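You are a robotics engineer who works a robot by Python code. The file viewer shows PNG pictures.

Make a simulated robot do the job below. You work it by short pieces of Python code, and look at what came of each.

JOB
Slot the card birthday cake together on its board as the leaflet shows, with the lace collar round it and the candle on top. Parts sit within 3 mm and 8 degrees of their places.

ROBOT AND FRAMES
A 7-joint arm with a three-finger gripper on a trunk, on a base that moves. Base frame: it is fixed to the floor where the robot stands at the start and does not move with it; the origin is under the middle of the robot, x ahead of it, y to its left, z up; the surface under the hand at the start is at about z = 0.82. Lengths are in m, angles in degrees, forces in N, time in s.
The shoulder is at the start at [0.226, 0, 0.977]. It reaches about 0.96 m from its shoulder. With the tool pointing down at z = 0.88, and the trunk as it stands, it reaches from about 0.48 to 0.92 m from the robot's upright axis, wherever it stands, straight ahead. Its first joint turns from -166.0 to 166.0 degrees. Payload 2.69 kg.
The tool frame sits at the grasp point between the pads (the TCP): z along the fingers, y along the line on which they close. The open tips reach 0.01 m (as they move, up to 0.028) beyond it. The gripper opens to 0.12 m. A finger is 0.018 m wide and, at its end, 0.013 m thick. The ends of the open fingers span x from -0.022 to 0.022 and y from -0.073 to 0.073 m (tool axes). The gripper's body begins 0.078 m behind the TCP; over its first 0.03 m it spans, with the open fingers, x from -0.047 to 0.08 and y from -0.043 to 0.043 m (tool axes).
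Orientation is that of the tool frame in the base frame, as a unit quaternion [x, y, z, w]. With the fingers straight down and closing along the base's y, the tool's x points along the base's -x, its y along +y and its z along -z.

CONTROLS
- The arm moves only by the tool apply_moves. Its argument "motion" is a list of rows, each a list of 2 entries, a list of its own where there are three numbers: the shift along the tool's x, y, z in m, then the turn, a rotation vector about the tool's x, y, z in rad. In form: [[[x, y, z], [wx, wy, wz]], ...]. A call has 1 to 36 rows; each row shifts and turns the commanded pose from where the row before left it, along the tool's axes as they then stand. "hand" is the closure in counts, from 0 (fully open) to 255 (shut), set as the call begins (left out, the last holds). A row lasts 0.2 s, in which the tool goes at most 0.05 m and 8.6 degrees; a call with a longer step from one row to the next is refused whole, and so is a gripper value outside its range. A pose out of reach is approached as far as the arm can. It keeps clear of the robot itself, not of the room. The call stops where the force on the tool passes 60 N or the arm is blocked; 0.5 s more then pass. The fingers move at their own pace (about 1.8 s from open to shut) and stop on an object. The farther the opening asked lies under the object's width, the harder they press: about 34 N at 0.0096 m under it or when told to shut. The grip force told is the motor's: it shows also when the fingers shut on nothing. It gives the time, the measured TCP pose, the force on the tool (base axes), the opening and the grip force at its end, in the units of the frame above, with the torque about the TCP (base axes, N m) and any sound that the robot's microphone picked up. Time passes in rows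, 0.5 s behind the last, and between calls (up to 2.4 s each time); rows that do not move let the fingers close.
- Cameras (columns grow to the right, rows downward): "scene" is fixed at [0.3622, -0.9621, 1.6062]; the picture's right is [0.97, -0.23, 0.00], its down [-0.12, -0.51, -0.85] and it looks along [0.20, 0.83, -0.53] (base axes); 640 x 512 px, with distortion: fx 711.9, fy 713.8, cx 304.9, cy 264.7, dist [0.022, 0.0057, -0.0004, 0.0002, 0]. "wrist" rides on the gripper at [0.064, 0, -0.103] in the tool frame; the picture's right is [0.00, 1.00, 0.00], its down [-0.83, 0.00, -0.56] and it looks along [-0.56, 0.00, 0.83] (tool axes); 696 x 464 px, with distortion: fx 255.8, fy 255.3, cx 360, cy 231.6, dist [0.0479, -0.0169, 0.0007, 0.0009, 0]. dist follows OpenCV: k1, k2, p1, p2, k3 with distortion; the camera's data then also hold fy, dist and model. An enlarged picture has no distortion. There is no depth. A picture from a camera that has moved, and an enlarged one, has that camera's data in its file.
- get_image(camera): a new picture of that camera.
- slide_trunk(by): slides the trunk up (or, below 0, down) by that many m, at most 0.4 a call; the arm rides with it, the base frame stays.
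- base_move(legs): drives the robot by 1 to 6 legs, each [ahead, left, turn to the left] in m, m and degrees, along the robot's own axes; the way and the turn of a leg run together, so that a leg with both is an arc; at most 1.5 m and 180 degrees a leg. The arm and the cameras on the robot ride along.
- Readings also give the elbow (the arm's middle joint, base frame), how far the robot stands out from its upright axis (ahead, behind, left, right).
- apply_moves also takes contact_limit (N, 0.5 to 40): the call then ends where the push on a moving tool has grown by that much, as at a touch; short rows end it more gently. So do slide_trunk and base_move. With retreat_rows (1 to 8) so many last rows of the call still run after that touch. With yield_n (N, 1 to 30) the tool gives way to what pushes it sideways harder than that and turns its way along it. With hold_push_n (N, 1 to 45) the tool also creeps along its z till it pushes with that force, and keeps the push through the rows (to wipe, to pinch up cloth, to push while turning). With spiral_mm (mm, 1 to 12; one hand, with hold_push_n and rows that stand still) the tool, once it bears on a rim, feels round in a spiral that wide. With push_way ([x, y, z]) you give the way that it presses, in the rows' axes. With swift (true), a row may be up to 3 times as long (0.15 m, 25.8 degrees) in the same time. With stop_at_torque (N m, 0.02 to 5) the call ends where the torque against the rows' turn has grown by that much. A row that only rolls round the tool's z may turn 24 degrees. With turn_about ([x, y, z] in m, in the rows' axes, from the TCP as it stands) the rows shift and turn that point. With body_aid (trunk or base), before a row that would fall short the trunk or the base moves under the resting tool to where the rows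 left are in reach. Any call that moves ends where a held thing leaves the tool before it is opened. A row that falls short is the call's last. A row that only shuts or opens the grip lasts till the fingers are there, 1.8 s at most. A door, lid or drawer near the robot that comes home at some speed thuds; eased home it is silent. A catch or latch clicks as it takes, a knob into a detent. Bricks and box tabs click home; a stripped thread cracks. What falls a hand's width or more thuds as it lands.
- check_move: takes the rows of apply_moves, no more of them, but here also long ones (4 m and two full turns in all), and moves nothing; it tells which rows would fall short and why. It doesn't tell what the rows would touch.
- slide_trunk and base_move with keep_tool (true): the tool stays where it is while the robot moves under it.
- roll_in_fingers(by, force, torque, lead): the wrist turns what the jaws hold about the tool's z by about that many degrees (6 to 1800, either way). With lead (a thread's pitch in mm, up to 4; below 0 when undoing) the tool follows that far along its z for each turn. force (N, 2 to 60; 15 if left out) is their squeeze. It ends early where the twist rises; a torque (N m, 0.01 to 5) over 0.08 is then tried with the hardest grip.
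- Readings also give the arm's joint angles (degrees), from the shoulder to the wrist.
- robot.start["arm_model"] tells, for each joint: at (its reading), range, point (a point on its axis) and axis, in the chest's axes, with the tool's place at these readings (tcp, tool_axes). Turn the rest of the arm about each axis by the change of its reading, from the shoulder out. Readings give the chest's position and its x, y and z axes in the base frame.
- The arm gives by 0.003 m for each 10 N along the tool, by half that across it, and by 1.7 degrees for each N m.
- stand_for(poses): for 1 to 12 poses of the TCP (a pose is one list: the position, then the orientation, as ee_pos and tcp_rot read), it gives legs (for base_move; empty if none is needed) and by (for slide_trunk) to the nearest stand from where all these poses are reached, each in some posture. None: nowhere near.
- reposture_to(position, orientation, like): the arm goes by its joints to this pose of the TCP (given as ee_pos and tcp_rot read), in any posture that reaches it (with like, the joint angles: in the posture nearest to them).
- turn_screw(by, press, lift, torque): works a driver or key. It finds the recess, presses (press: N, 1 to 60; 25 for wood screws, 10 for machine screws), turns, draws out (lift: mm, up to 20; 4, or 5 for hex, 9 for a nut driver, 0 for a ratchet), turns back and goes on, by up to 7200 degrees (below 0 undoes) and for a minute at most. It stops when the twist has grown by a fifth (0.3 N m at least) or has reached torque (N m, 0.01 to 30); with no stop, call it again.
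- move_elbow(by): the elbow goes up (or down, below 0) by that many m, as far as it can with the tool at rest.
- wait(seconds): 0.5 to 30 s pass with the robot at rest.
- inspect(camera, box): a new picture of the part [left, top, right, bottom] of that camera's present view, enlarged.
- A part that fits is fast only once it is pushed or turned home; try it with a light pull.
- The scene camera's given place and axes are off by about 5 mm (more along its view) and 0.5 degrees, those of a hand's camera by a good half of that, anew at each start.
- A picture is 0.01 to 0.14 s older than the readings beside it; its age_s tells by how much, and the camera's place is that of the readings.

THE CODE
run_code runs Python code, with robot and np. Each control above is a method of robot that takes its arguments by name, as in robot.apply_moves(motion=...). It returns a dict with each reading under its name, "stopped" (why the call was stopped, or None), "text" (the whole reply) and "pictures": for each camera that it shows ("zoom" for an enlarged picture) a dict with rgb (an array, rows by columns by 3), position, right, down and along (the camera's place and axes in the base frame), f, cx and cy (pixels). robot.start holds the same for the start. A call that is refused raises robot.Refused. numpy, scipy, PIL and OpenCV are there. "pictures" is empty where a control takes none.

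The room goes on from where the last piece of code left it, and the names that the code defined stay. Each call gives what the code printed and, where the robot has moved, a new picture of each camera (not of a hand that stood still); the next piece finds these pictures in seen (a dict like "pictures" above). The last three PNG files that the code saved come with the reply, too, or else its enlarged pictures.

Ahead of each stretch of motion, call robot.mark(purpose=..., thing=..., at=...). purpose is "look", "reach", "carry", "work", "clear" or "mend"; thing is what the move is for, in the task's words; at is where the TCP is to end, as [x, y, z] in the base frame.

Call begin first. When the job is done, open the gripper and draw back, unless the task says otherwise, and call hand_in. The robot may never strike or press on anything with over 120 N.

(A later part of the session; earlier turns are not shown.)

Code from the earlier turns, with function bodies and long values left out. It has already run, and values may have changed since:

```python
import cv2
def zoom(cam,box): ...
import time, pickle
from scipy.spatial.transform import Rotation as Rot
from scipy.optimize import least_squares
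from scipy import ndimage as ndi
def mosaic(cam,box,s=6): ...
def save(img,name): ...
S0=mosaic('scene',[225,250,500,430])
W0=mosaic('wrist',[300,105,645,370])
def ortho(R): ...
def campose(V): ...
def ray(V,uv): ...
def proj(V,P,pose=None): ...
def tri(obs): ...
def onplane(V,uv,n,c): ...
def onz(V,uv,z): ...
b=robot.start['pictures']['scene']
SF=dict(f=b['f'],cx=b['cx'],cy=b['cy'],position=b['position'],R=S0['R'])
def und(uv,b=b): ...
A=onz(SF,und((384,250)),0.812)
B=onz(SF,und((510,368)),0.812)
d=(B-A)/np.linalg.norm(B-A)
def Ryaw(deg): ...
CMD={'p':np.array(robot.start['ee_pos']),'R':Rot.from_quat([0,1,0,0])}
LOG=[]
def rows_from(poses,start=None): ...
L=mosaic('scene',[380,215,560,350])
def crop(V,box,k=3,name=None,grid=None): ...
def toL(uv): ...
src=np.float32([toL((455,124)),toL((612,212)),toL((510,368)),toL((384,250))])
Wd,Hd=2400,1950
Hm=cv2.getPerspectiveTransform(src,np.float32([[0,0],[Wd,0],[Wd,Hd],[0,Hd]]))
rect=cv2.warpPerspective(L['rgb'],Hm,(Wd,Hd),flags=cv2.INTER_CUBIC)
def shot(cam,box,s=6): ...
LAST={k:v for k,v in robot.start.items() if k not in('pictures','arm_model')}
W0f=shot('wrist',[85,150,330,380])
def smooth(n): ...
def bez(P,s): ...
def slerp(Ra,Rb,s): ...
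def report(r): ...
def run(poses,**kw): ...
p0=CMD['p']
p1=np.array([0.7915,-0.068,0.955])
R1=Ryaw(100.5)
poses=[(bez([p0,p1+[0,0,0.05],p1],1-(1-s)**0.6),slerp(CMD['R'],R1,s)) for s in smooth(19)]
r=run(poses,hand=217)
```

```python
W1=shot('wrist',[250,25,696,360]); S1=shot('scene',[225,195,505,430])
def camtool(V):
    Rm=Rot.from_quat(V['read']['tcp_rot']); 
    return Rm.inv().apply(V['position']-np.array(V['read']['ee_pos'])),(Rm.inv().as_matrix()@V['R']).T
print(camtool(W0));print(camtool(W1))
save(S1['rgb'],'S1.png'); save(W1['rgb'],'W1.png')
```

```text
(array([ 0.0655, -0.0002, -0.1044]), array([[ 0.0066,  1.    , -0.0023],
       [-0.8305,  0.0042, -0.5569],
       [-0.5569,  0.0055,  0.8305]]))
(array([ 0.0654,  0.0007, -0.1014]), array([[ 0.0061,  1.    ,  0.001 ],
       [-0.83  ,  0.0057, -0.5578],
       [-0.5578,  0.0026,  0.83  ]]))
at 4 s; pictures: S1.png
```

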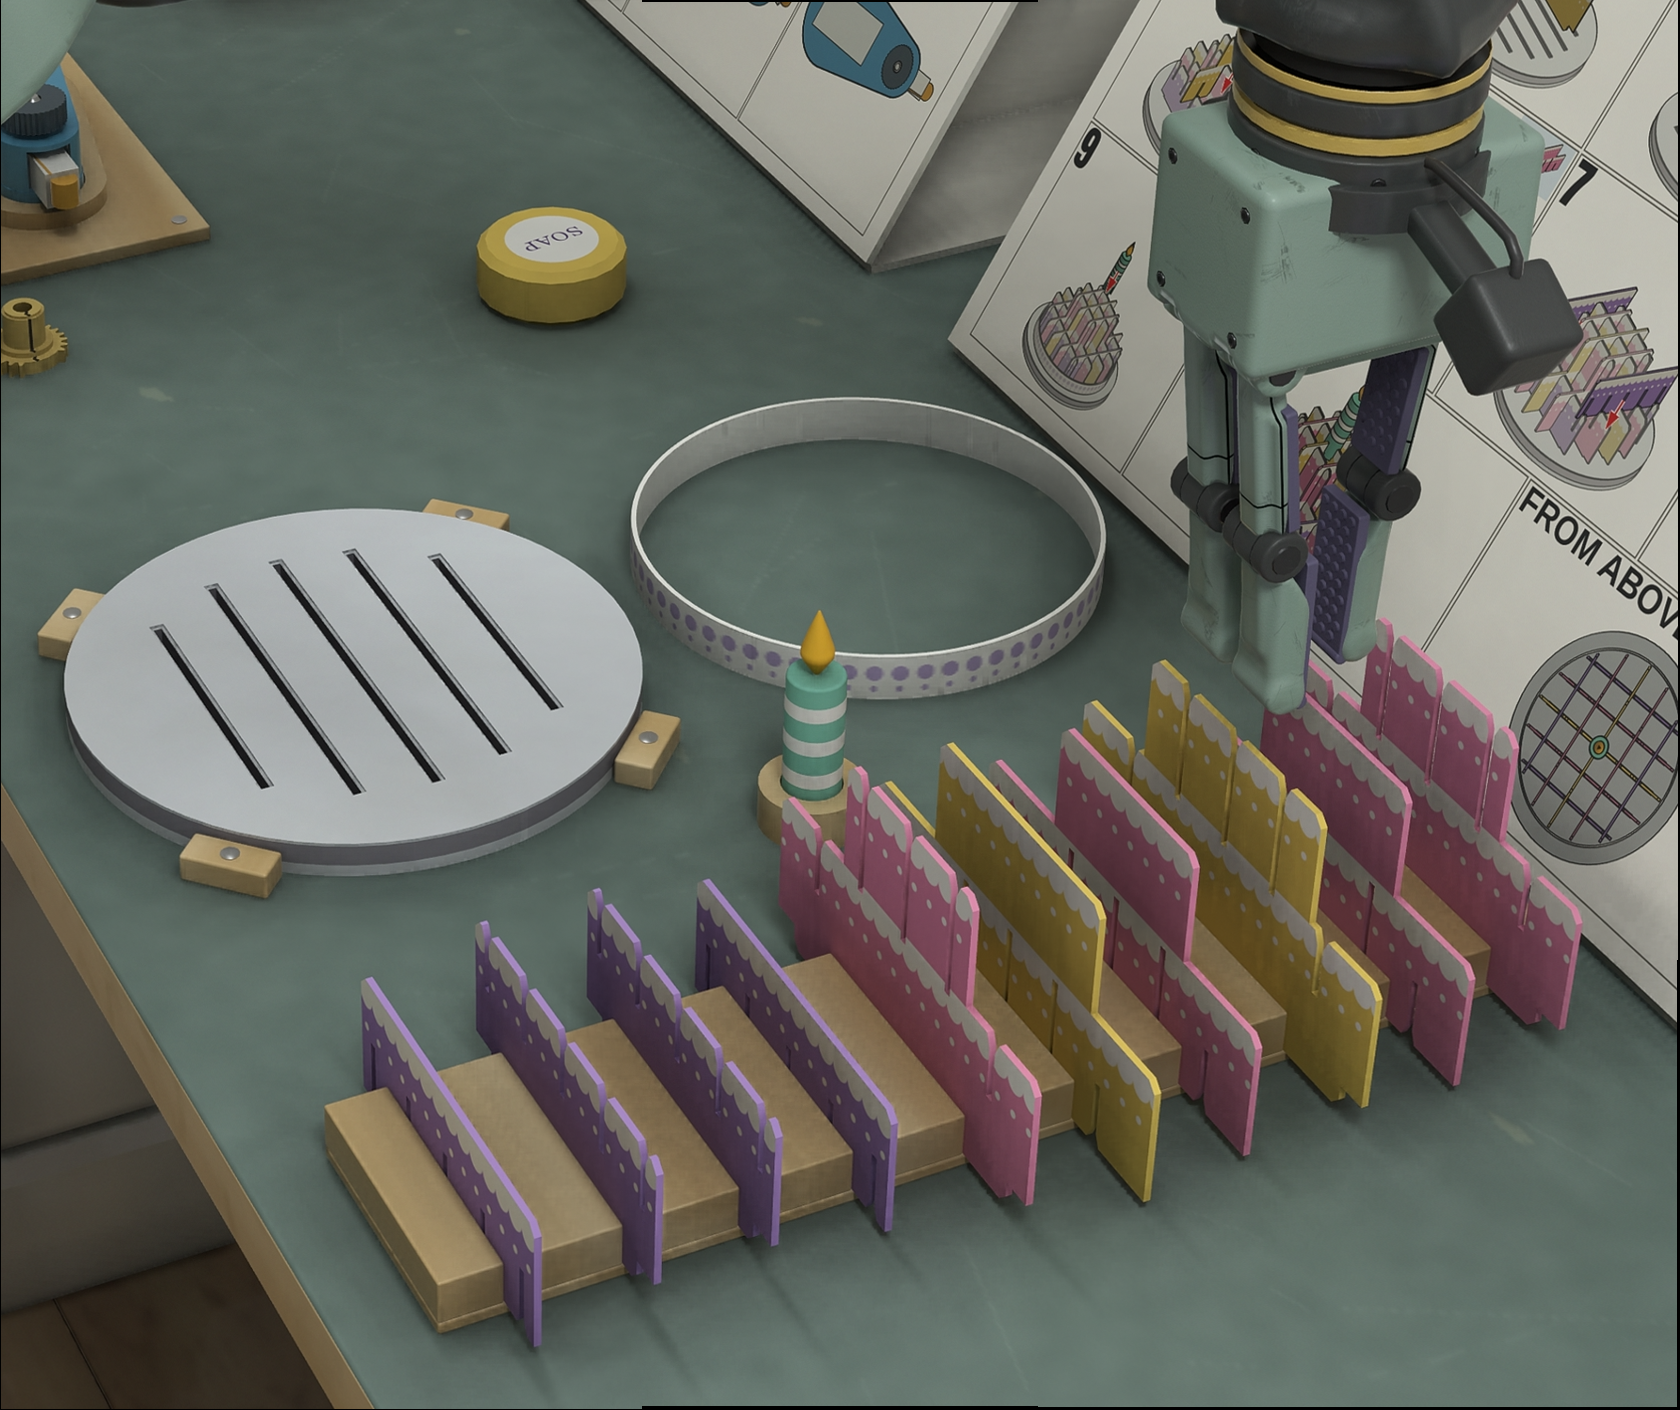

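View /workdir/runs/start0/W1.png

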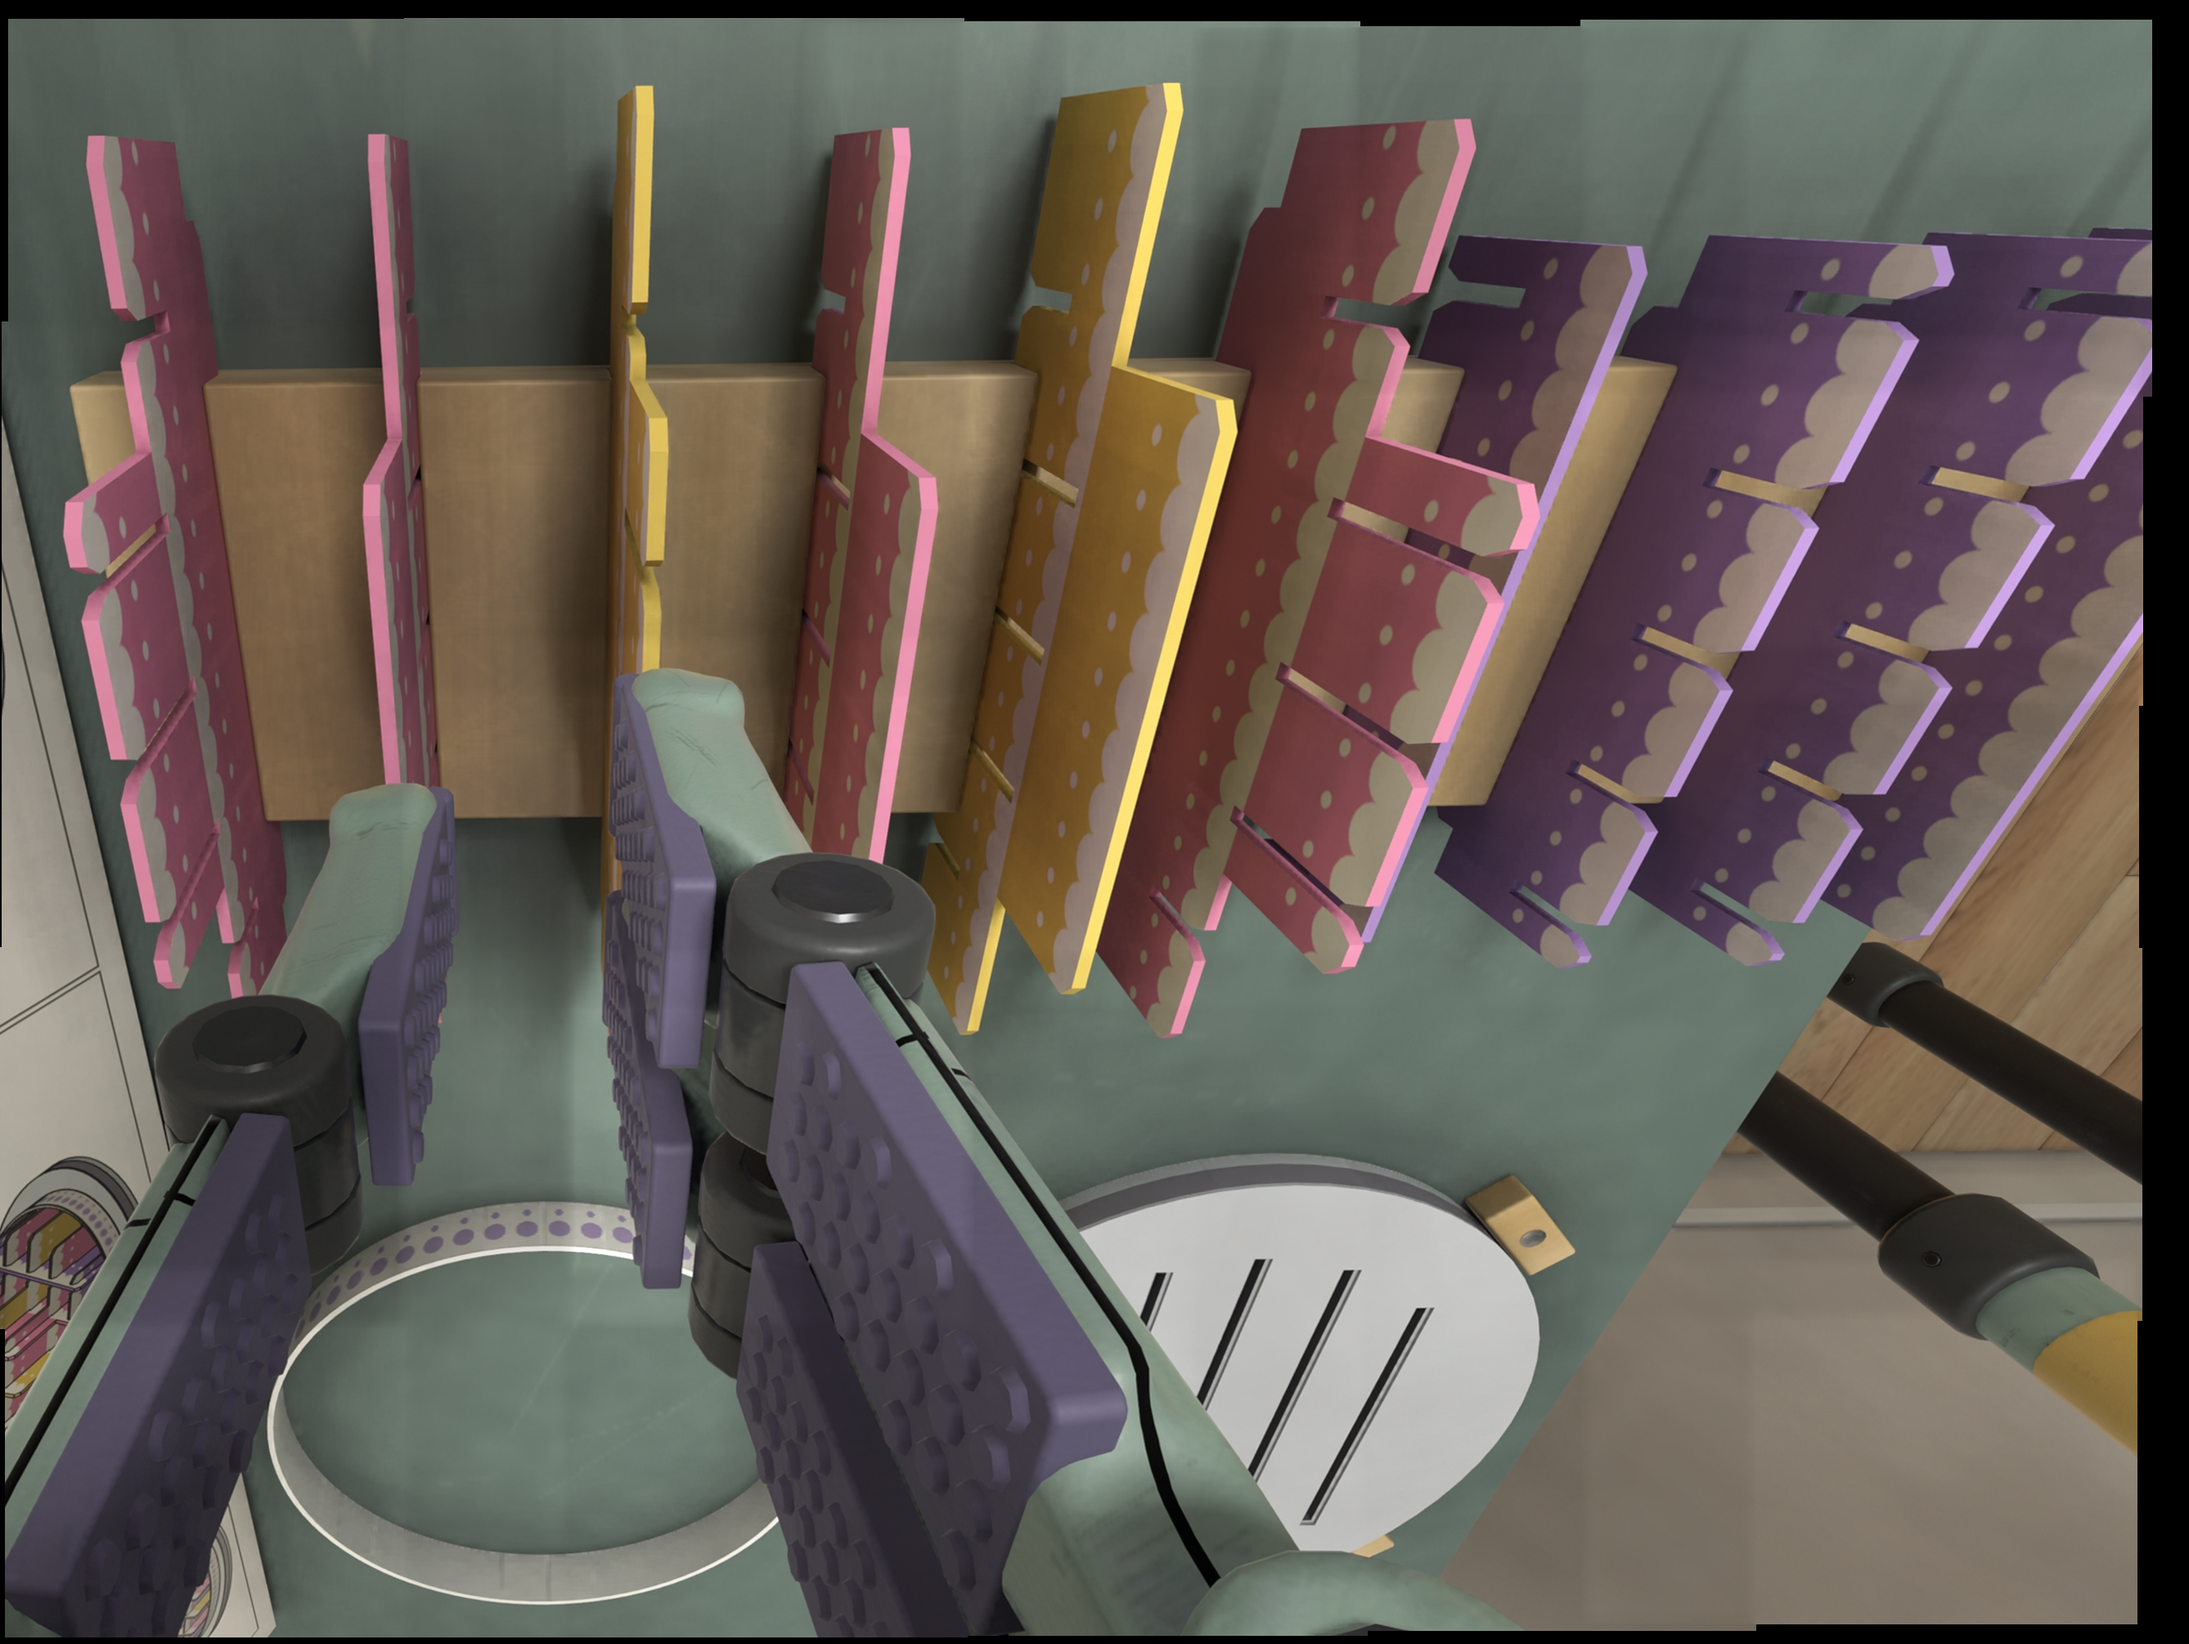

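```python
def camcmd(V):
    p,R=V['cmd']; return R.inv().apply(V['position']-p),(R.inv().as_matrix()@V['R']).T
print(camcmd(W0));print(camcmd(W1))
am=robot.start['arm_model']
def fk(rd):
    q=np.radians(np.array(rd['joint angles'])-np.array(am['at']))
    p=np.array(am['tcp']);R=Rot.from_matrix(ortho(np.array(am['tool_axes']).T))
    for i in range(6,-1,-1):
        a=np.array(am['axis'][i]);a=a/np.linalg.norm(a);o=np.array(am['point'][i]);Q=Rot.from_rotvec(a*q[i]);p=o+Q.apply(p-o);R=Q*R
    C=np.array(rd['chest axes']).T
    return C@p,Rot.from_matrix(ortho(C))*R
for V in (W0,W1):
    p,R=fk(V['read']); print('cmd-fk',V['cmd'][0]-p,np.degrees((V['cmd'][1].inv()*R).as_rotvec()),V['read']['chest position'])
k=2676/2212
C={'screw a':((229,853),(1156,313),(1549,1251)),'screw b':((72,613),(1884,176),None),'flame':((820,610),(1011,1153),None),
'rack top+':((325,1106),(547,342),None),'rack top-':((439,1285),(183,414),None),'rack bot-':((440,1333),(190,384),None),
'g1+':((157,626),(1743,305),(1321,1540)),'g2+':((212,585),(1780,403),None),'g3+':((277,561),(1768,503),None),'g4+':((350,550),(1716,602),None),
'g1-':((266,787),(1263,393),(1440,1322)),'g2-':((360,793),None,(1366,1284)),'g3-':((438,780),None,(1277,1273)),'g4-':((504,752),None,(1176,1286)),
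'c1+':((368,978),(650,473),None),'c1-':((532,1219),(122,568),None),'c8+':((1163,661),(712,1408),None),'c8-':((1318,808),(406,1441),(666,450)),
'c6+':((951,744),(684,1206),(1089,998)),'c6-':((1096,901),(357,1248),(1241,435)),'c4+':((707,880),(690,880),(1381,950)),'c4-':((888,1106),(245,949),(1656,275)),'c7+':((1073,730),(661,1301),None),'c7-':((1189,849),(414,1331),(938,512)),'c9+':((1279,671),(682,1457),None),'c9-':((1403,783),(456,1480),(376,518))}
VS=[S1,W0,W1]
OB=[[(j,np.array(o[j],float)*(k if j==2 else 1)) for j in range(3) if o[j] is not None] for o in C.values()]
X0=np.array([tri([(VS[j],uv) for j,uv in o])[0] for o in OB])
def pose_of(V,d): return V['position']+d[:3],Rot.from_rotvec(d[3:]).as_matrix()@V['R']
def wpose(V,d): return V['position']+V['R']@d[:3],V['R']@Rot.from_rotvec(d[3:]).as_matrix()
def res(x):
    ps=[pose_of(S1,x[:6]),wpose(W0,x[6:12]+x[12:18]),wpose(W1,x[6:12]-x[12:18])]
    X=x[18:].reshape(-1,3); out=[]
    for i,o in enumerate(OB):
        for j,uv in o: out+=list((proj(VS[j],X[i],ps[j])-uv)/1.5)
    return np.r_[out,x[:3]/0.005,x[3:6]/0.006,x[6:9]/0.002,x[9:12]/0.004,x[12:15]/0.0007,x[15:18]/0.001]
sol=least_squares(res,np.r_[np.zeros(18),X0.ravel()],loss='soft_l1');x=sol.x
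print(x[:18].reshape(3,6),np.sqrt(np.mean(sol.fun**2)))
PT=dict(zip(C,x[18:].reshape(-1,3)))
for n,p in PT.items(): print(n,p)
S1['p'],S1['Rc']=pose_of(S1,x[:6]);S0['p'],S0['Rc']=S1['p'],S1['Rc']
W0['p'],W0['Rc']=wpose(W0,x[6:12]+x[12:18]);W1['p'],W1['Rc']=wpose(W1,x[6:12]-x[12:18])
```

```text
(array([ 0.0655,  0.    , -0.1044]), array([[ 0.0066,  1.    , -0.0003],
       [-0.8305,  0.0053, -0.5569],
       [-0.5569,  0.0039,  0.8306]]))
(array([ 0.064 , -0.0013, -0.1034]), array([[ 0.007 ,  1.    , -0.0033],
       [-0.8305,  0.004 , -0.557 ],
       [-0.5569,  0.0067,  0.8305]]))
cmd-fk [ 0.1261 -0.0001  0.9764] [-0.0441  0.0331  0.0816] [0.1254, 0.0012, 0.9767]
cmd-fk [ 0.1261 -0.      0.9758] [-0.238  -0.0406  0.0125] [0.1265, -0.0001, 0.9775]
[[ 0.0012  0.0023 -0.001  -0.0002  0.0043  0.0077]
 [-0.0004 -0.0017 -0.0012  0.0015 -0.      0.0026]
 [ 0.0001  0.0001 -0.0002 -0.0002  0.0001  0.0003]] 0.5535425051183747
screw a [0.5129 0.0414 0.8246]
screw b [0.4852 0.1769 0.8247]
flame [0.6893 0.0295 0.8925]
rack top+ [ 0.5168 -0.0853  0.8328]
rack top- [ 0.5322 -0.1602  0.8329]
rack bot- [ 0.5321 -0.1603  0.816 ]
g1+ [0.5101 0.1597 0.8272]
g2+ [0.5309 0.178  0.8275]
g3+ [0.5543 0.1882 0.8266]
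g4+ [0.5787 0.1886 0.8269]
g1- [0.5288 0.0673 0.8275]
g2- [0.5556 0.058  0.8276]
g3- [0.5799 0.0586 0.8277]
g4- [0.6027 0.0678 0.8275]
c1+ [ 0.5334 -0.0668  0.8598]
c1- [ 0.5541 -0.1712  0.8608]
c8+ [ 0.7722 -0.0318  0.9036]
c8- [ 0.7866 -0.1103  0.9045]
c6+ [ 0.704  -0.0462  0.8959]
c6- [ 0.7195 -0.1233  0.896 ]
c4+ [ 0.634  -0.0467  0.8603]
c4- [ 0.6551 -0.15    0.8603]
c7+ [ 0.7403 -0.0471  0.8951]
c7- [ 0.7515 -0.1085  0.8961]
c9+ [ 0.8072 -0.0338  0.8954]
c9- [ 0.8184 -0.0952  0.8965]
at 4 s; pictures: none, as the robot has not moved
```

```python
def axes(yaw):
    a=np.radians(yaw); return np.array([np.cos(a),np.sin(a),0]),np.array([-np.sin(a),np.cos(a),0])
U,Vv=axes(11.3); Z=np.array([0,0,1.])
for n in ['c1','c4','c6','c7','c8','c9']:
    m=(PT[n+'+']+PT[n+'-'])/2; print(n,m@U,m@Vv,m[2],np.linalg.norm(PT[n+'+']-PT[n+'-']))
for n in ['g1','g2','g3','g4']:
    m=(PT[n+'+']+PT[n+'-'])/2; print(n,m@U,m@Vv,m[2],np.linalg.norm(PT[n+'+']-PT[n+'-']))
def rectify(V,O,ex,ey,xr,yr,ppm=10,grid=10,pose=None):
    xs=np.arange(xr[0],xr[1],1/ppm);ys=np.arange(yr[1],yr[0],-1/ppm)
    P=O+xs[None,:,None]*1e-3*ex+ys[:,None,None]*1e-3*ey
    uv=proj(V,P,pose).astype(np.float32)
    o=cv2.remap(V['rgb'],uv[...,0],uv[...,1],cv2.INTER_CUBIC)
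    o=(255*(o/255.)**0.7).astype(np.uint8)
    if grid:
        g=o.copy()
        for x in np.arange(np.ceil(xr[0]/grid)*grid,xr[1],grid):
            c=int(round((x-xr[0])*ppm)); cv2.line(g,(c,0),(c,g.shape[0]),(0,255,255),1); cv2.putText(o,'%d'%x,(c+2,12),0,0.45,(255,255,255),1);cv2.putText(g,'%d'%x,(c+2,12),0,0.45,(255,255,255),1)
        for y in np.arange(np.ceil(yr[0]/grid)*grid,yr[1],grid):
            c=int(round((yr[1]-y)*ppm)); cv2.line(g,(0,c),(g.shape[1],c),(0,255,255),1); cv2.putText(o,'%d'%y,(2,c-2),0,0.45,(255,255,255),1);cv2.putText(g,'%d'%y,(2,c-2),0,0.45,(255,255,255),1)
        o=cv2.addWeighted(o,0.7,g,0.3,0)
    return o
m1=(PT['c1+']+PT['c1-'])/2;m9=(PT['c9+']+PT['c9-'])/2
def cen(i):
    m=m1+(m9-m1)*(i-1)/8; return np.array([m[0],m[1],0.816])-U*0.0012
ims=[np.hstack([rectify(V,cen(i),-Vv,Z,(-80,80),(-3,h),6) for V in (S1,W0)]) for i,h in [(1,50),(2,58),(5,92)]]
save(np.vstack(ims),'a.png')
ims=[np.hstack([rectify(S1,cen(i),-Vv,Z,(-80,80),(-3,92),6) for i in pr]) for pr in [(6,7),(8,10)]]
save(np.vstack(ims),'b.png')
```

```text
c1 0.5098953797210235 -0.2232480838504717 0.8603123600694582 0.10640096777238789
c4 0.6127885966054225 -0.22278645120733584 0.8603033073170002 0.105435975269398
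c6 0.6813362957675726 -0.2225403820060851 0.8959188845074277 0.07861763483088337
c7 0.7162216876751794 -0.22244780590058827 0.8956031423133279 0.06239223757219747
c8 0.7503667280253198 -0.22237728756091904 0.9040225719971293 0.07979702475893437
c9 0.7844004367481889 -0.22254073511205086 0.8959749870919144 0.06237861239727417
g1 0.531643011177326 0.009545671993034245 0.8273084078009043 0.09428112978625093
g2 0.5558485095305686 0.009255184693316688 0.8275189315242527 0.12252941907442357
g3 0.5802579938032901 0.009870584844380068 0.8271212044886599 0.1321129044866561
g4 0.6043808845852298 0.009978245082182117 0.8271651676475515 0.12312850559688965
at 4 s; pictures: a.png, b.png
```

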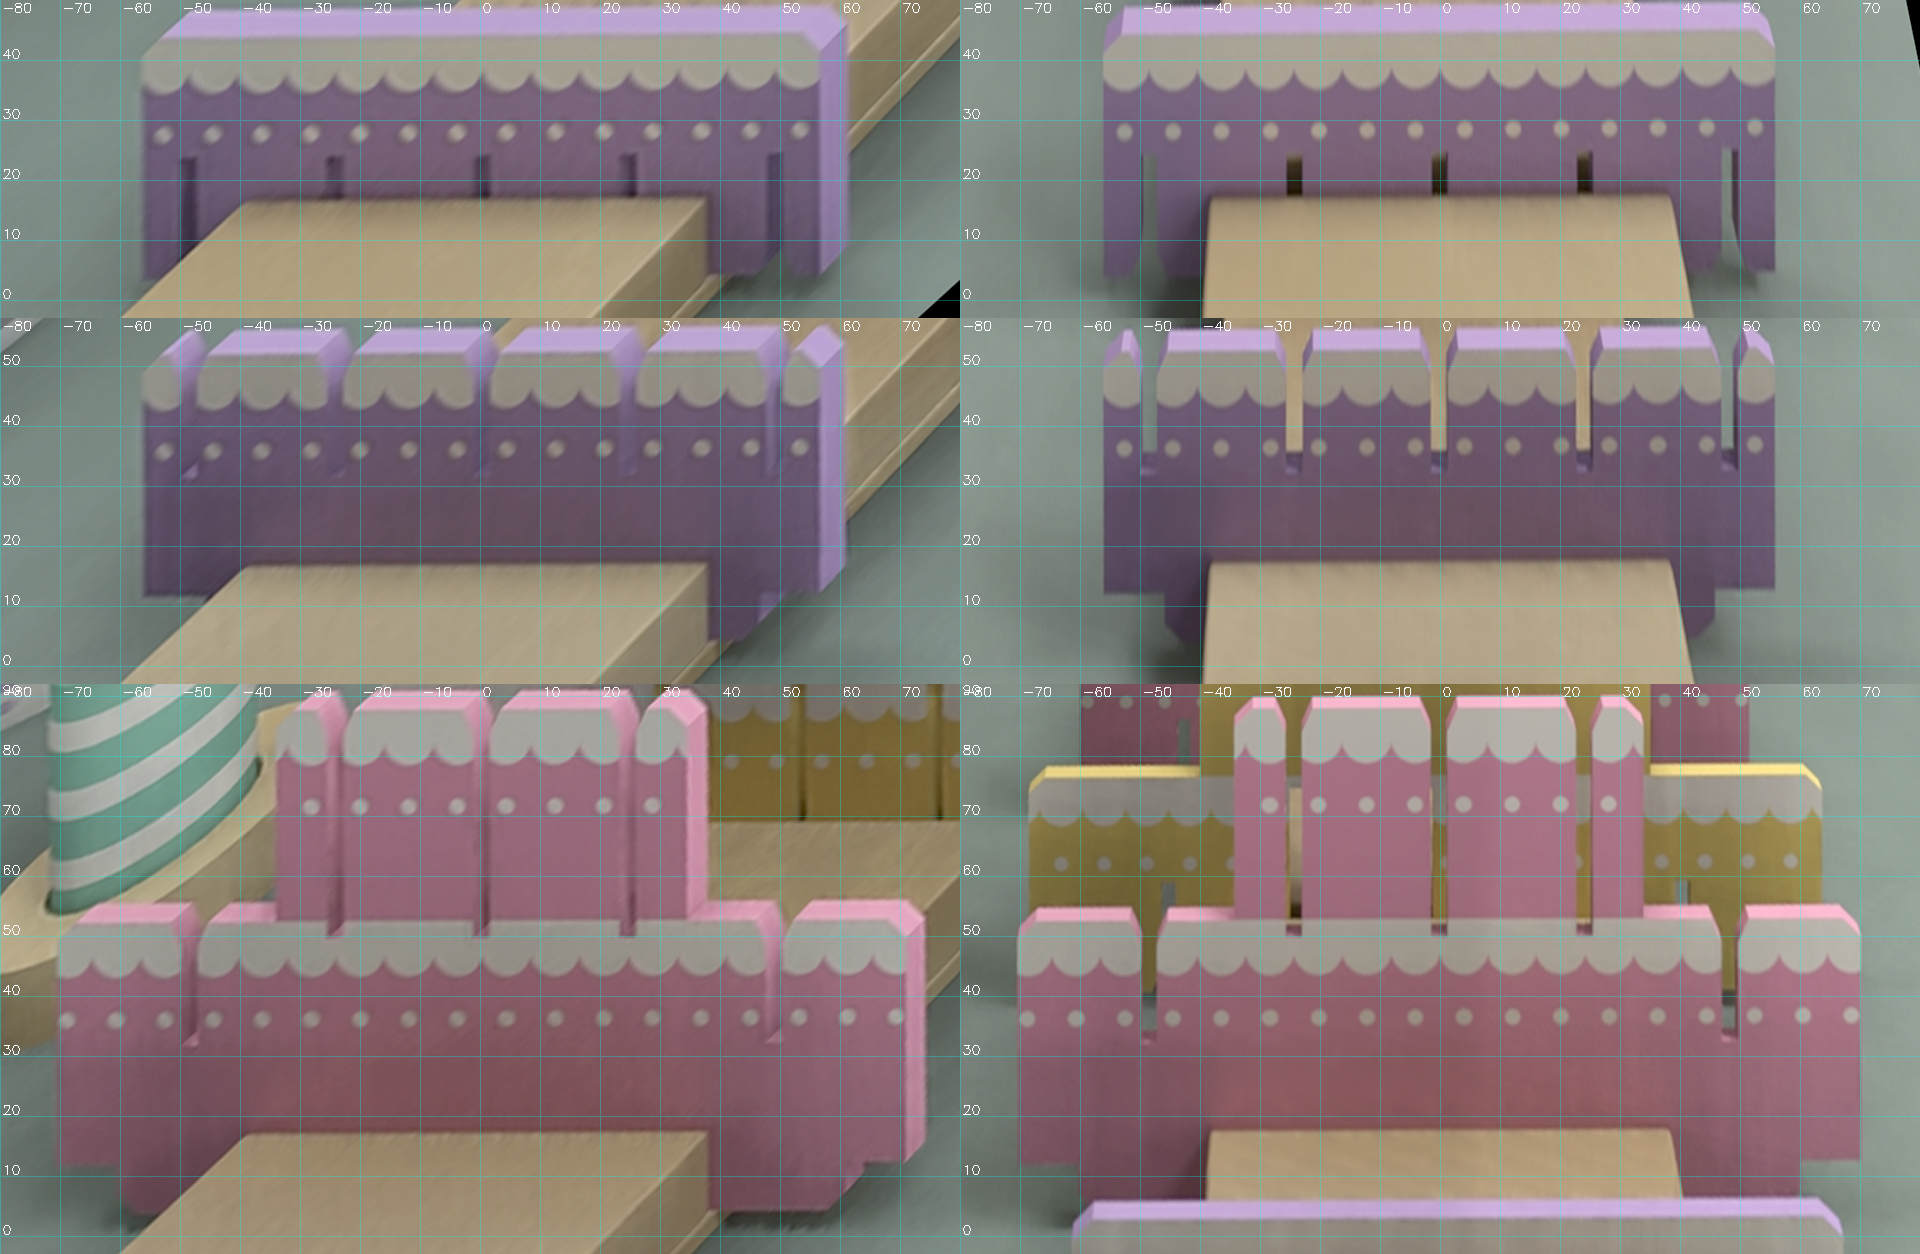

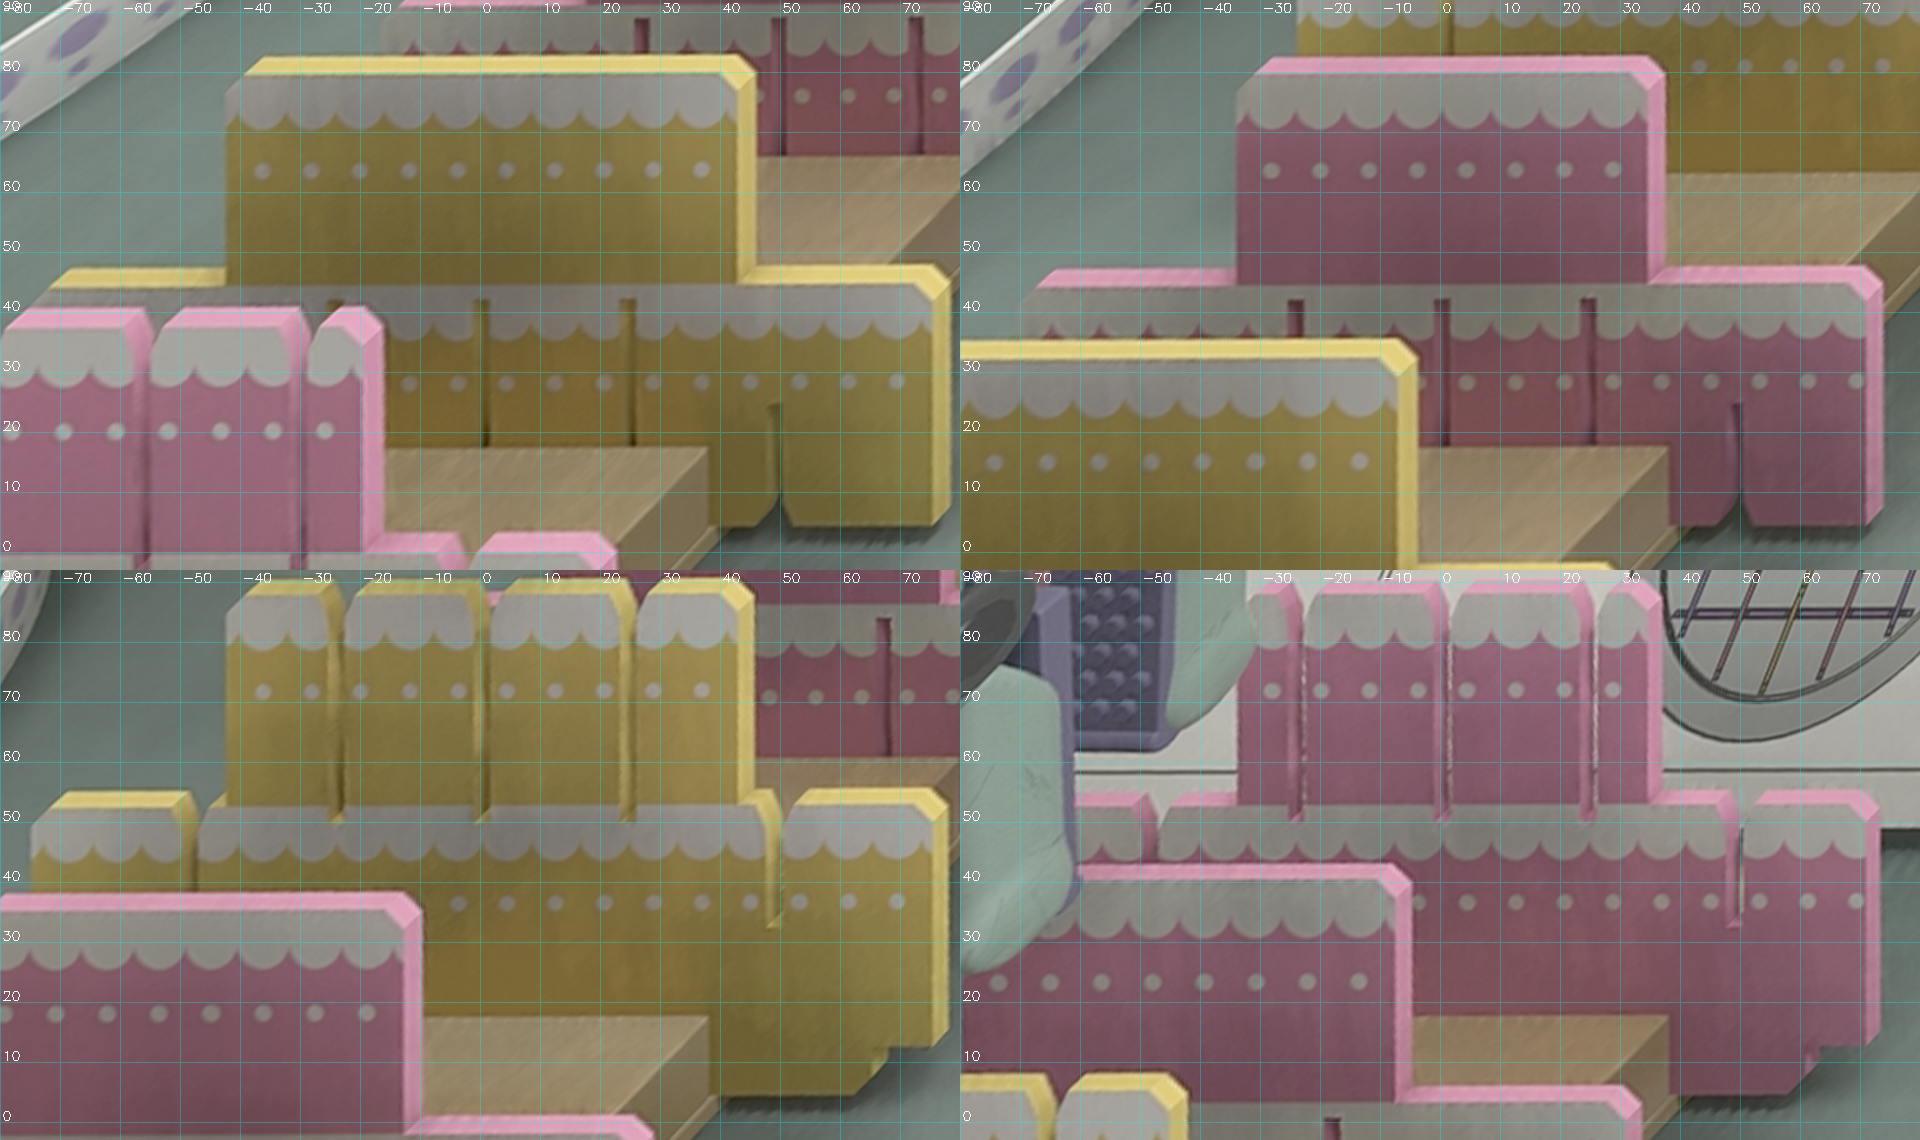

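```python
from scipy.spatial import cKDTree
G=dict(p=24.3,s=1.35,t=2.1,h1=40.3,h2=75.6,tab=8.0,wy=75.0,wp=70.6,wv=56.2,uy=42.6,up=34.2,dt=10.1,ch=3.0,mc=1.5,mh=4.0,
       gw=2.15,gl=1.1,Rb=90.0,ryaw=11.3,ru=509.9,rv=-222.8,rp=34.3,rz=820.2,byaw=11.3,bu=580.2,bv=9.7,bz=827.3,rw=38.4,rt=833.3)
CARDS={1:('B','v'),2:('A','v'),3:('A','v'),4:('B','v'),5:('A','p'),6:('B','y'),7:('B','p'),8:('A','y'),9:('B','p'),10:('A','p')}
for i in CARDS:
    for q in 'uvlw': G['c%d%s'%(i,q)]=0.0
def outline(kind,col,G):
    p,s,h1,h2,ch,mc,mh=[G[k] for k in('p','s','h1','h2','ch','mc','mh')];w=G['w'+col];tall=col!='v';H=h2 if tall else h1
    if kind=='A':
        tw=w-G['dt'];tb=G['tab']
        sl=lambda x,h:[(x+s+mc,h),(x+s,h-mh),(x+s,h/2),(x-s,h/2),(x-s,h-mh),(x-s-mc,h)]
        P=[(tw-ch,-tb),(tw,-tb+ch),(tw,0),(w,0),(w,h1-ch),(w-ch,h1)]+sl(2*p,h1)
        if tall: u=G['u'+col];P+=[(u,h1),(u,h2-ch),(u-ch,h2)]
        P+=sl(p,H)+sl(0,H)[:3]
    else:
        sl=lambda x,h:[(x-s-mc,0),(x-s,mh),(x-s,h/2),(x+s,h/2),(x+s,mh),(x+s+mc,0)]
        P=sl(0,H)[3:]+sl(p,H)+sl(2*p,h1)+[(w,0),(w,h1-ch),(w-ch,h1)]
        if tall: u=G['u'+col];P+=[(u,h1),(u,h2-ch),(u-ch,h2)]
    P=np.array(P); return np.vstack([P,P[::-1]*[-1,1]])*1e-3
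def prism(poly,t,O,R,edges=True):
    # R columns: ex, ey (polygon axes), n
    n=len(poly);B=O+poly@R[:,:2].T;X=np.vstack([B+R[:,2]*t/2,B-R[:,2]*t/2])
    return dict(poly=poly,t=t,O=O,R=R,X=X,E=prism_edges(n) if edges else np.zeros((0,2),int))
import functools
@functools.lru_cache(None)
def prism_edges(n): return np.array([(i,(i+1)%n) for i in range(n)]+[(n+i,n+(i+1)%n) for i in range(n)]+[(i,n+i) for i in range(n)])
def rv2m(v): return cv2.Rodrigues(np.radians(np.array(v,float)))[0]
def uvz(u,v,z): return (u*U+v*Vv+z*Z)*1e-3
def touvz(P): return np.stack([P@U,P@Vv,P@Z],-1)*1e3
def rackpose(i,G):
    u,v=axes(G['ryaw']);R=np.array([v,Z,u]).T@rv2m([G['c%dl'%i],G['c%dw'%i],0])
    O=uvz(G['ru'],G['rv'],G['rz'])+1e-3*(u*(G['rp']*(i-1)+G['c%du'%i])+v*G['c%dv'%i])
    if CARDS[i][0]=='A': O=O+R[:,1]*G['tab']*1e-3
    return O,R
def card(i,G,pose): return prism(outline(*CARDS[i],G),G['t']*1e-3,*pose)
def boardC(G): return uvz(G['bu'],G['bv'],G['bz'])
def board(G):
    u,v=axes(G['byaw']);C=boardC(G);X=[];E=[]
    for k,col in zip(range(-2,3),'vpypv'):
        L=G['w'+col]-G['dt']+G['gl'];n=len(X)
        X+=[C+1e-3*(u*(k*G['p']+a*G['gw'])+v*b*L) for a,b in[(-1,-1),(1,-1),(1,1),(-1,1)]];E+=[(n+j,n+(j+1)%4) for j in range(4)]
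    return dict(X=np.array(X),E=np.array(E))
AA=np.linspace(0,2*np.pi,120,endpoint=False);CIRC=np.stack([np.cos(AA),np.sin(AA),0*AA],1);CE=np.array([(j,(j+1)%120) for j in range(120)])
def rim(G): return dict(X=boardC(G)+CIRC*G['Rb']*1e-3,E=CE)
def box(O,R,xr,yr,zr,edges=False):
    poly=np.array([(xr[0],yr[0]),(xr[1],yr[0]),(xr[1],yr[1]),(xr[0],yr[1])])*1e-3
    return prism(poly,(zr[1]-zr[0])*1e-3,O+R[:,2]*(zr[0]+zr[1])/2e3,R,edges)
def rackbox(G):
    u,v=axes(G['ryaw']); return box(uvz(G['ru'],G['rv'],0),np.array([u,v,Z]).T,(-21,G['rp']*9+21),(-G['rw']-1,G['rw']+1),(810,G['rt']+1))
def gripocc(p,R,gap):
    g=gap*500
    return [box(p,R,(-11,11),(-g-16,-g+.6),(-22,30)),box(p,R,(-24,24),(g-.6,g+16),(-22,30)),box(p,R,(-13,13),(-g-23,-g-3),(-30,-5)),box(p,R,(-26,26),(g+3,g+23),(-30,-5)),
            box(p,R,(-11,11),(-max(g+22,38),-min(g+6,15)),(-80,-20)),box(p,R,(-24,24),(min(g+6,15),max(g+22,38)),(-80,-20)),box(p,R,(-32,30),(-45,45),(-135,-77))]
def inpoly(P,poly):
    a=poly;b=np.roll(poly,-1,0);y=P[:,1:2];x=P[:,0:1]
    c=((a[:,1]>y)!=(b[:,1]>y))&(x<(b[:,0]-a[:,0])*(y-a[:,1])/(b[:,1]-a[:,1]+1e-15)+a[:,0])
    return c.sum(1)%2==1
def occluded(P,c,pr):
    d=P-c;L=np.linalg.norm(d,axis=1,keepdims=True);Pe=P-d/L*0.0002
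    a=(c-pr['O'])@pr['R'];b=(Pe-pr['O'])@pr['R'];h=pr['t']/2-2e-6
    dz=b[:,2]-a[2];dz[np.abs(dz)<1e-12]=1e-12
    t1=(-h-a[2])/dz;t2=(h-a[2])/dz;lo=np.maximum(np.minimum(t1,t2),0);hi=np.minimum(np.maximum(t1,t2),1)
    out=np.zeros(len(P),bool);m=np.where(lo<hi)[0]
    if len(m)==0: return out
    A=a[:2]+(b[m,:2]-a[:2])*lo[m,None];B=a[:2]+(b[m,:2]-a[:2])*hi[m,None]
    q=pr['poly'];e=np.roll(q,-1,0)-q;r=B-A
    den=r[:,0:1]*e[:,1]-r[:,1:2]*e[:,0];den[np.abs(den)<1e-18]=1e-18
    qx=q[:,0]-A[:,0:1];qy=q[:,1]-A[:,1:2]
    t=(qx*e[:,1]-qy*e[:,0])/den;s=(qx*r[:,1:2]-qy*r[:,0:1])/den
    out[m]=inpoly(A,q)|((t>=0)&(t<=1)&(s>=0)&(s<=1)).any(1);return out
def measure(V,objs,pose,rad,step=9,minsep=3.5,thr=1.5):
    if 'sm' not in V:
        V['sm']=cv2.GaussianBlur(V['rgb'].astype(np.float32),(0,0),0.8); V['ok']=cv2.erode((V['rgb'].max(2)>0).astype(np.uint8),np.ones((25,25),np.uint8),borderValue=0)
    H,W=V['ok'].shape;X=np.vstack([o['X'] for o in objs.values()]);off=np.cumsum([0]+[len(o['X']) for o in objs.values()])
    E=np.vstack([o['E']+f for o,f in zip(objs.values(),off)]);names=np.concatenate([[n]*len(o['E']) for n,o in objs.items() if len(o['E'])])
    dep=(X-pose[0])@pose[1][:,2];k=(dep[E]>0.02).all(1);E=E[k];names=names[k]
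    uv=proj(V,X,pose);L=np.linalg.norm(uv[E[:,1]]-uv[E[:,0]],axis=1);n=np.minimum(((L-1)/step).astype(int),80)
    ei=np.repeat(np.arange(len(E)),n);t=np.concatenate([(np.arange(m)+.5)/m for m in n if m>0])
    i0,i1=E[ei,0],E[ei,1];P=X[i0]*(1-t[:,None])+X[i1]*t[:,None];q=proj(V,P,pose);T=(uv[i1]-uv[i0])/L[ei,None]
    k=(q[:,0]>0)&(q[:,0]<W-1)&(q[:,1]>0)&(q[:,1]<H-1);k[k]=V['ok'][q[k,1].astype(int),q[k,0].astype(int)]>0
    for o in objs.values():
        if 'poly' in o and k.any(): k[k]=~occluded(P[k],pose[0],o)
    ei,i0,i1,t,q,T=[a[k] for a in(ei,i0,i1,t,q,T)];N=np.stack([-T[:,1],T[:,0]],1)
    sep=np.full(len(q),99.)
    pr=cKDTree(q).query_pairs(step+2*rad,output_type='ndarray')
    if len(pr):
        a,b=pr.T;m=(ei[a]!=ei[b])&(np.abs((T[a]*T[b]).sum(1))>0.97)&(np.abs(((q[b]-q[a])*T[a]).sum(1))<step*0.8)&(i0[a]!=i1[b])&(i1[a]!=i0[b]);a,b=a[m],b[m];d=np.abs(((q[b]-q[a])*N[a]).sum(1))
        np.minimum.at(sep,a,d);np.minimum.at(sep,b,d)
    ss=np.arange(-rad-1,rad+1.01,0.5);prof=0
    for w in(-3,-1.5,0,1.5,3):
        g=(q[:,None]+N[:,None]*ss[None,:,None]+T[:,None]*w).astype(np.float32);prof=prof+cv2.remap(V['sm'],g[...,0],g[...,1],cv2.INTER_CUBIC)/5
    gr=np.linalg.norm(ndi.gaussian_filter1d(prof,1.4,axis=1,order=1,mode='nearest'),axis=2)*2
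    pk=(gr[:,1:-1]>gr[:,:-2])&(gr[:,1:-1]>=gr[:,2:])&(gr[:,1:-1]>thr)
    sc=pk*np.sqrt(gr[:,1:-1])*np.exp(-0.5*(ss[1:-1]/(0.6*np.minimum(rad,np.maximum(sep[:,None]*0.6,1))))**2);j=sc.argmax(1)+1;ar=np.arange(len(q))
    good=(sc.max(1)>1e-3)&(sep>minsep)
    g0,g1,g2=gr[ar,j-1],gr[ar,j],gr[ar,j+1];d=ss[j]+0.25*(g0-g2)/np.minimum(g0-2*g1+g2,-1e-9)
    M=dict(i0=i0,i1=i1,t=t[:,None],N=N,m=q+N*d[:,None],w=np.minimum(g1/6,1)**.5,name=names[ei],d=d,q=q)
    out={k:v[good] for k,v in M.items()};out['all']=q;return out
def eres(V,M,objs,pose):
    X=np.vstack([o['X'] for o in objs.values()]);P=X[M['i0']]*(1-M['t'])+X[M['i1']]*M['t']
    return ((proj(V,P,pose)-M['m'])*M['N']).sum(1)
def fit(G,free,views,rads=(6,3,2),extra=None,verbose=True,sig=0.7):
    # free: name->(prior mean or None, sigma); views: list of (V, fn(G)->(objs,pose))
    ks=list(free);mu=np.array([G[k] if free[k][0] is None else free[k][0] for k in ks]);sg=np.array([free[k][1] for k in ks]);G=dict(G)
    for rad in rads:
        Ms=[measure(V,*fn(G),rad) for V,fn in views];x0=np.array([G[k] for k in ks])
        def f(dx):
            g=dict(G);g.update(zip(ks,x0+dx));out=[]
            for (V,fn),M in zip(views,Ms):
                r=eres(V,M,*fn(g));c=max(0.5,rad/4);out.append(np.sign(r)*c*np.sqrt(np.log1p((r/c)**2))*M['w']/sig)
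            out.append((x0+dx-mu)/sg)
            if extra: out.append(extra(g))
            return np.concatenate(out)
        def J(dx):
            f0=f(dx);return np.array([(f(dx+1e-4*e)-f0)/1e-4 for e in np.eye(len(dx))]).T
        s=least_squares(f,np.zeros(len(ks)),jac=J,max_nfev=8,x_scale='jac');G.update(zip(ks,[float(a) for a in x0+s.x]))
    sd=dict(zip(ks,np.sqrt(np.diag(np.linalg.inv(s.jac.T@s.jac)))))
    for (V,fn),M in zip(views,Ms):
        r=eres(V,M,*fn(G));V['M']=M;M['r']=r
        if verbose: print(V['cam'],'n',len(r),'of',len(M['all']),'med|r|',round(float(np.median(np.abs(r))),2),{str(n):(int((M['name']==n).sum()),round(float(np.median(np.abs(r[M['name']==n]))),2)) for n in dict.fromkeys(M['name'])})
    return G,sd
def overlay(V,fn,G,name=None,bx=None,k=1):
    objs,pose=fn(G);M=measure(V,objs,pose,2,step=5)
    l,t,r,b=bx if bx else(0,0,V['rgb'].shape[1],V['rgb'].shape[0]);im=crop(V,(l,t,r,b),k).copy()
    for q in M['all']: cv2.circle(im,(int(((q[0]-l+.5)*k-.5)*16),int(((q[1]-t+.5)*k-.5)*16)),14,(0,255,0),-1,cv2.LINE_AA,4)
    if name: save(im,name)
    return im
def v6(G,n): return np.array([G[n+str(j)] for j in range(6)])
def set6(G,n,v): G.update({n+str(j):float(v[j]) for j in range(6)})
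def free6(n,a,b,mean=0): return {n+str(j):(mean,a if j<3 else b) for j in range(6)}
CT=np.array([0.064,0,-0.103]);CR=ortho(np.array([[0,1,0],[-0.8305,0,-0.557],[-0.557,0,0.8305]]).T)
def spose(G): d=v6(G,'S_'); return S1['position']+d[:3]*1e-3,rv2m(d[3:])@S1['R']
def toolpose(V,G):
    d=v6(G,V['id']);p,R=V['cmd'];R=R.as_matrix();return p+d[:3]*1e-3,R@rv2m(d[3:])
def wcam(V,G):
    p,R=toolpose(V,G);d=v6(G,'H_');return p+R@(CT+d[:3]*1e-3),R@rv2m(d[3:])@CR
set6(G,'S_',np.r_[x[:3]*1e3,np.degrees(x[3:6])])
Rt=W0['cmd'][1].as_matrix();set6(G,'H_',np.r_[0.5,-0.5,0,np.degrees(Rot.from_matrix(Rt.T@W0['Rc']@CR.T).as_rotvec())])
for V,n in((W0,'w0_'),(W1,'w1_')):
    V['id']=n;d=v6(G,'H_');R=V['Rc']@(rv2m(d[3:])@CR).T;p=V['p']-R@(CT+d[:3]*1e-3)
    set6(G,n,np.r_[(p-V['cmd'][0])*1e3,np.degrees(Rot.from_matrix(V['cmd'][1].as_matrix().T@R).as_rotvec())]);print(v6(G,n))
def world0(G):
    o={'c%d'%i:card(i,G,rackpose(i,G)) for i in CARDS};o['board']=board(G);o['rim']=rim(G);o['rack']=rackbox(G);return o
def mkview(V,world,Wv=None):
    Wv=Wv or V;occ=gripocc(*toolpose(Wv,G),Wv['read']['finger_gap'])
    def fn(g):
        o=dict(world(g));o.update({'g%d'%j:b for j,b in enumerate(occ)});return o,(spose(g) if V['cam']=='scene' else wcam(V,g))
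    return V,fn
views0=[mkview(S1,world0,W1),mkview(W0,world0),mkview(W1,world0)]
FG={k:(None,1.0) for k in 'p s t h1 h2 tab wy wp wv uy up dt ch mc mh gw gl rp'.split()};FG.update({k:(None,5) for k in 'Rb ryaw ru rv rz byaw bu bv bz'.split()})
free=dict(FG);free.update(free6('S_',5,.5));free.update(free6('H_',2,.3));free.update(free6('w0_',.5,.1));free.update(free6('w1_',.5,.15))
t0=time.time();G1,sd=fit(G,free,views0,rads=(8,5,3));print(time.time()-t0)
print({k:round(G1[k],2) for k in free})
overlay(*views0[2],G1,'a.png',(0,50,2676,1950),0.75);overlay(*views0[0],G1,'b.png',(0,450,1680,1400))
```

```text
[-3.1117  0.1568  1.719   0.     -0.      0.    ]
[ 1.2728 -1.3773  0.2675 -0.1476  0.0255 -0.0479]
scene n 1946 of 2057 med|r| 0.16 {'c1': (131, 0.22), 'c2': (137, 0.23), 'c3': (136, 0.18), 'c4': (130, 0.12), 'c5': (221, 0.16), 'c6': (184, 0.16), 'c7': (180, 0.16), 'c8': (199, 0.16), 'c9': (118, 0.17), 'c10': (154, 0.21), 'board': (266, 0.08), 'rim': (90, 0.31)}
wrist n 998 of 1155 med|r| 0.15 {'c1': (172, 0.17), 'c2': (141, 0.12), 'c3': (120, 0.1), 'c4': (100, 0.07), 'c5': (109, 0.13), 'c6': (91, 0.18), 'c7': (27, 0.15), 'c8': (9, 0.42), 'board': (136, 0.22), 'rim': (93, 0.36)}
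wrist n 3119 of 3521 med|r| 0.12 {'c1': (103, 0.15), 'c2': (376, 0.1), 'c3': (431, 0.12), 'c4': (159, 0.09), 'c5': (591, 0.14), 'c6': (362, 0.14), 'c7': (244, 0.12), 'c8': (235, 0.12), 'c9': (225, 0.13), 'c10': (361, 0.13), 'rim': (32, 0.21)}
6.674344062805176
{'p': 24.2, 's': 1.39, 't': 2.11, 'h1': 40.44, 'h2': 75.8, 'tab': 8.07, 'wy': 74.67, 'wp': 70.29, 'wv': 55.96, 'uy': 42.38, 'up': 34.07, 'dt': 10.1, 'ch': 3.04, 'mc': 1.75, 'mh': 4.08, 'gw': 2.17, 'gl': 1.56, 'rp': 34.29, 'Rb': 91.07, 'ryaw': 11.42, 'ru': 509.75, 'rv': -222.79, 'rz': 820.19, 'byaw': 11.43, 'bu': 580.07, 'bv': 9.55, 'bz': 828.13, 'S_0': 1.25, 'S_1': 3.79, 'S_2': -1.71, 'S_3': -0.0, 'S_4': 0.26, 'S_5': 0.42, 'H_0': 0.54, 'H_1': -0.66, 'H_2': -0.02, 'H_3': -0.15, 'H_4': 0.08, 'H_5': -0.24, 'w0_0': -3.01, 'w0_1': 0.1, 'w0_2': 1.67, 'w0_3': -0.08, 'w0_4': 0.04, 'w0_5': -0.0, 'w1_0': 1.45, 'w1_1': -1.37, 'w1_2': 0.29, 'w1_3': -0.28, 'w1_4': -0.01, 'w1_5': -0.09}
at 4 s; pictures: b.png
```

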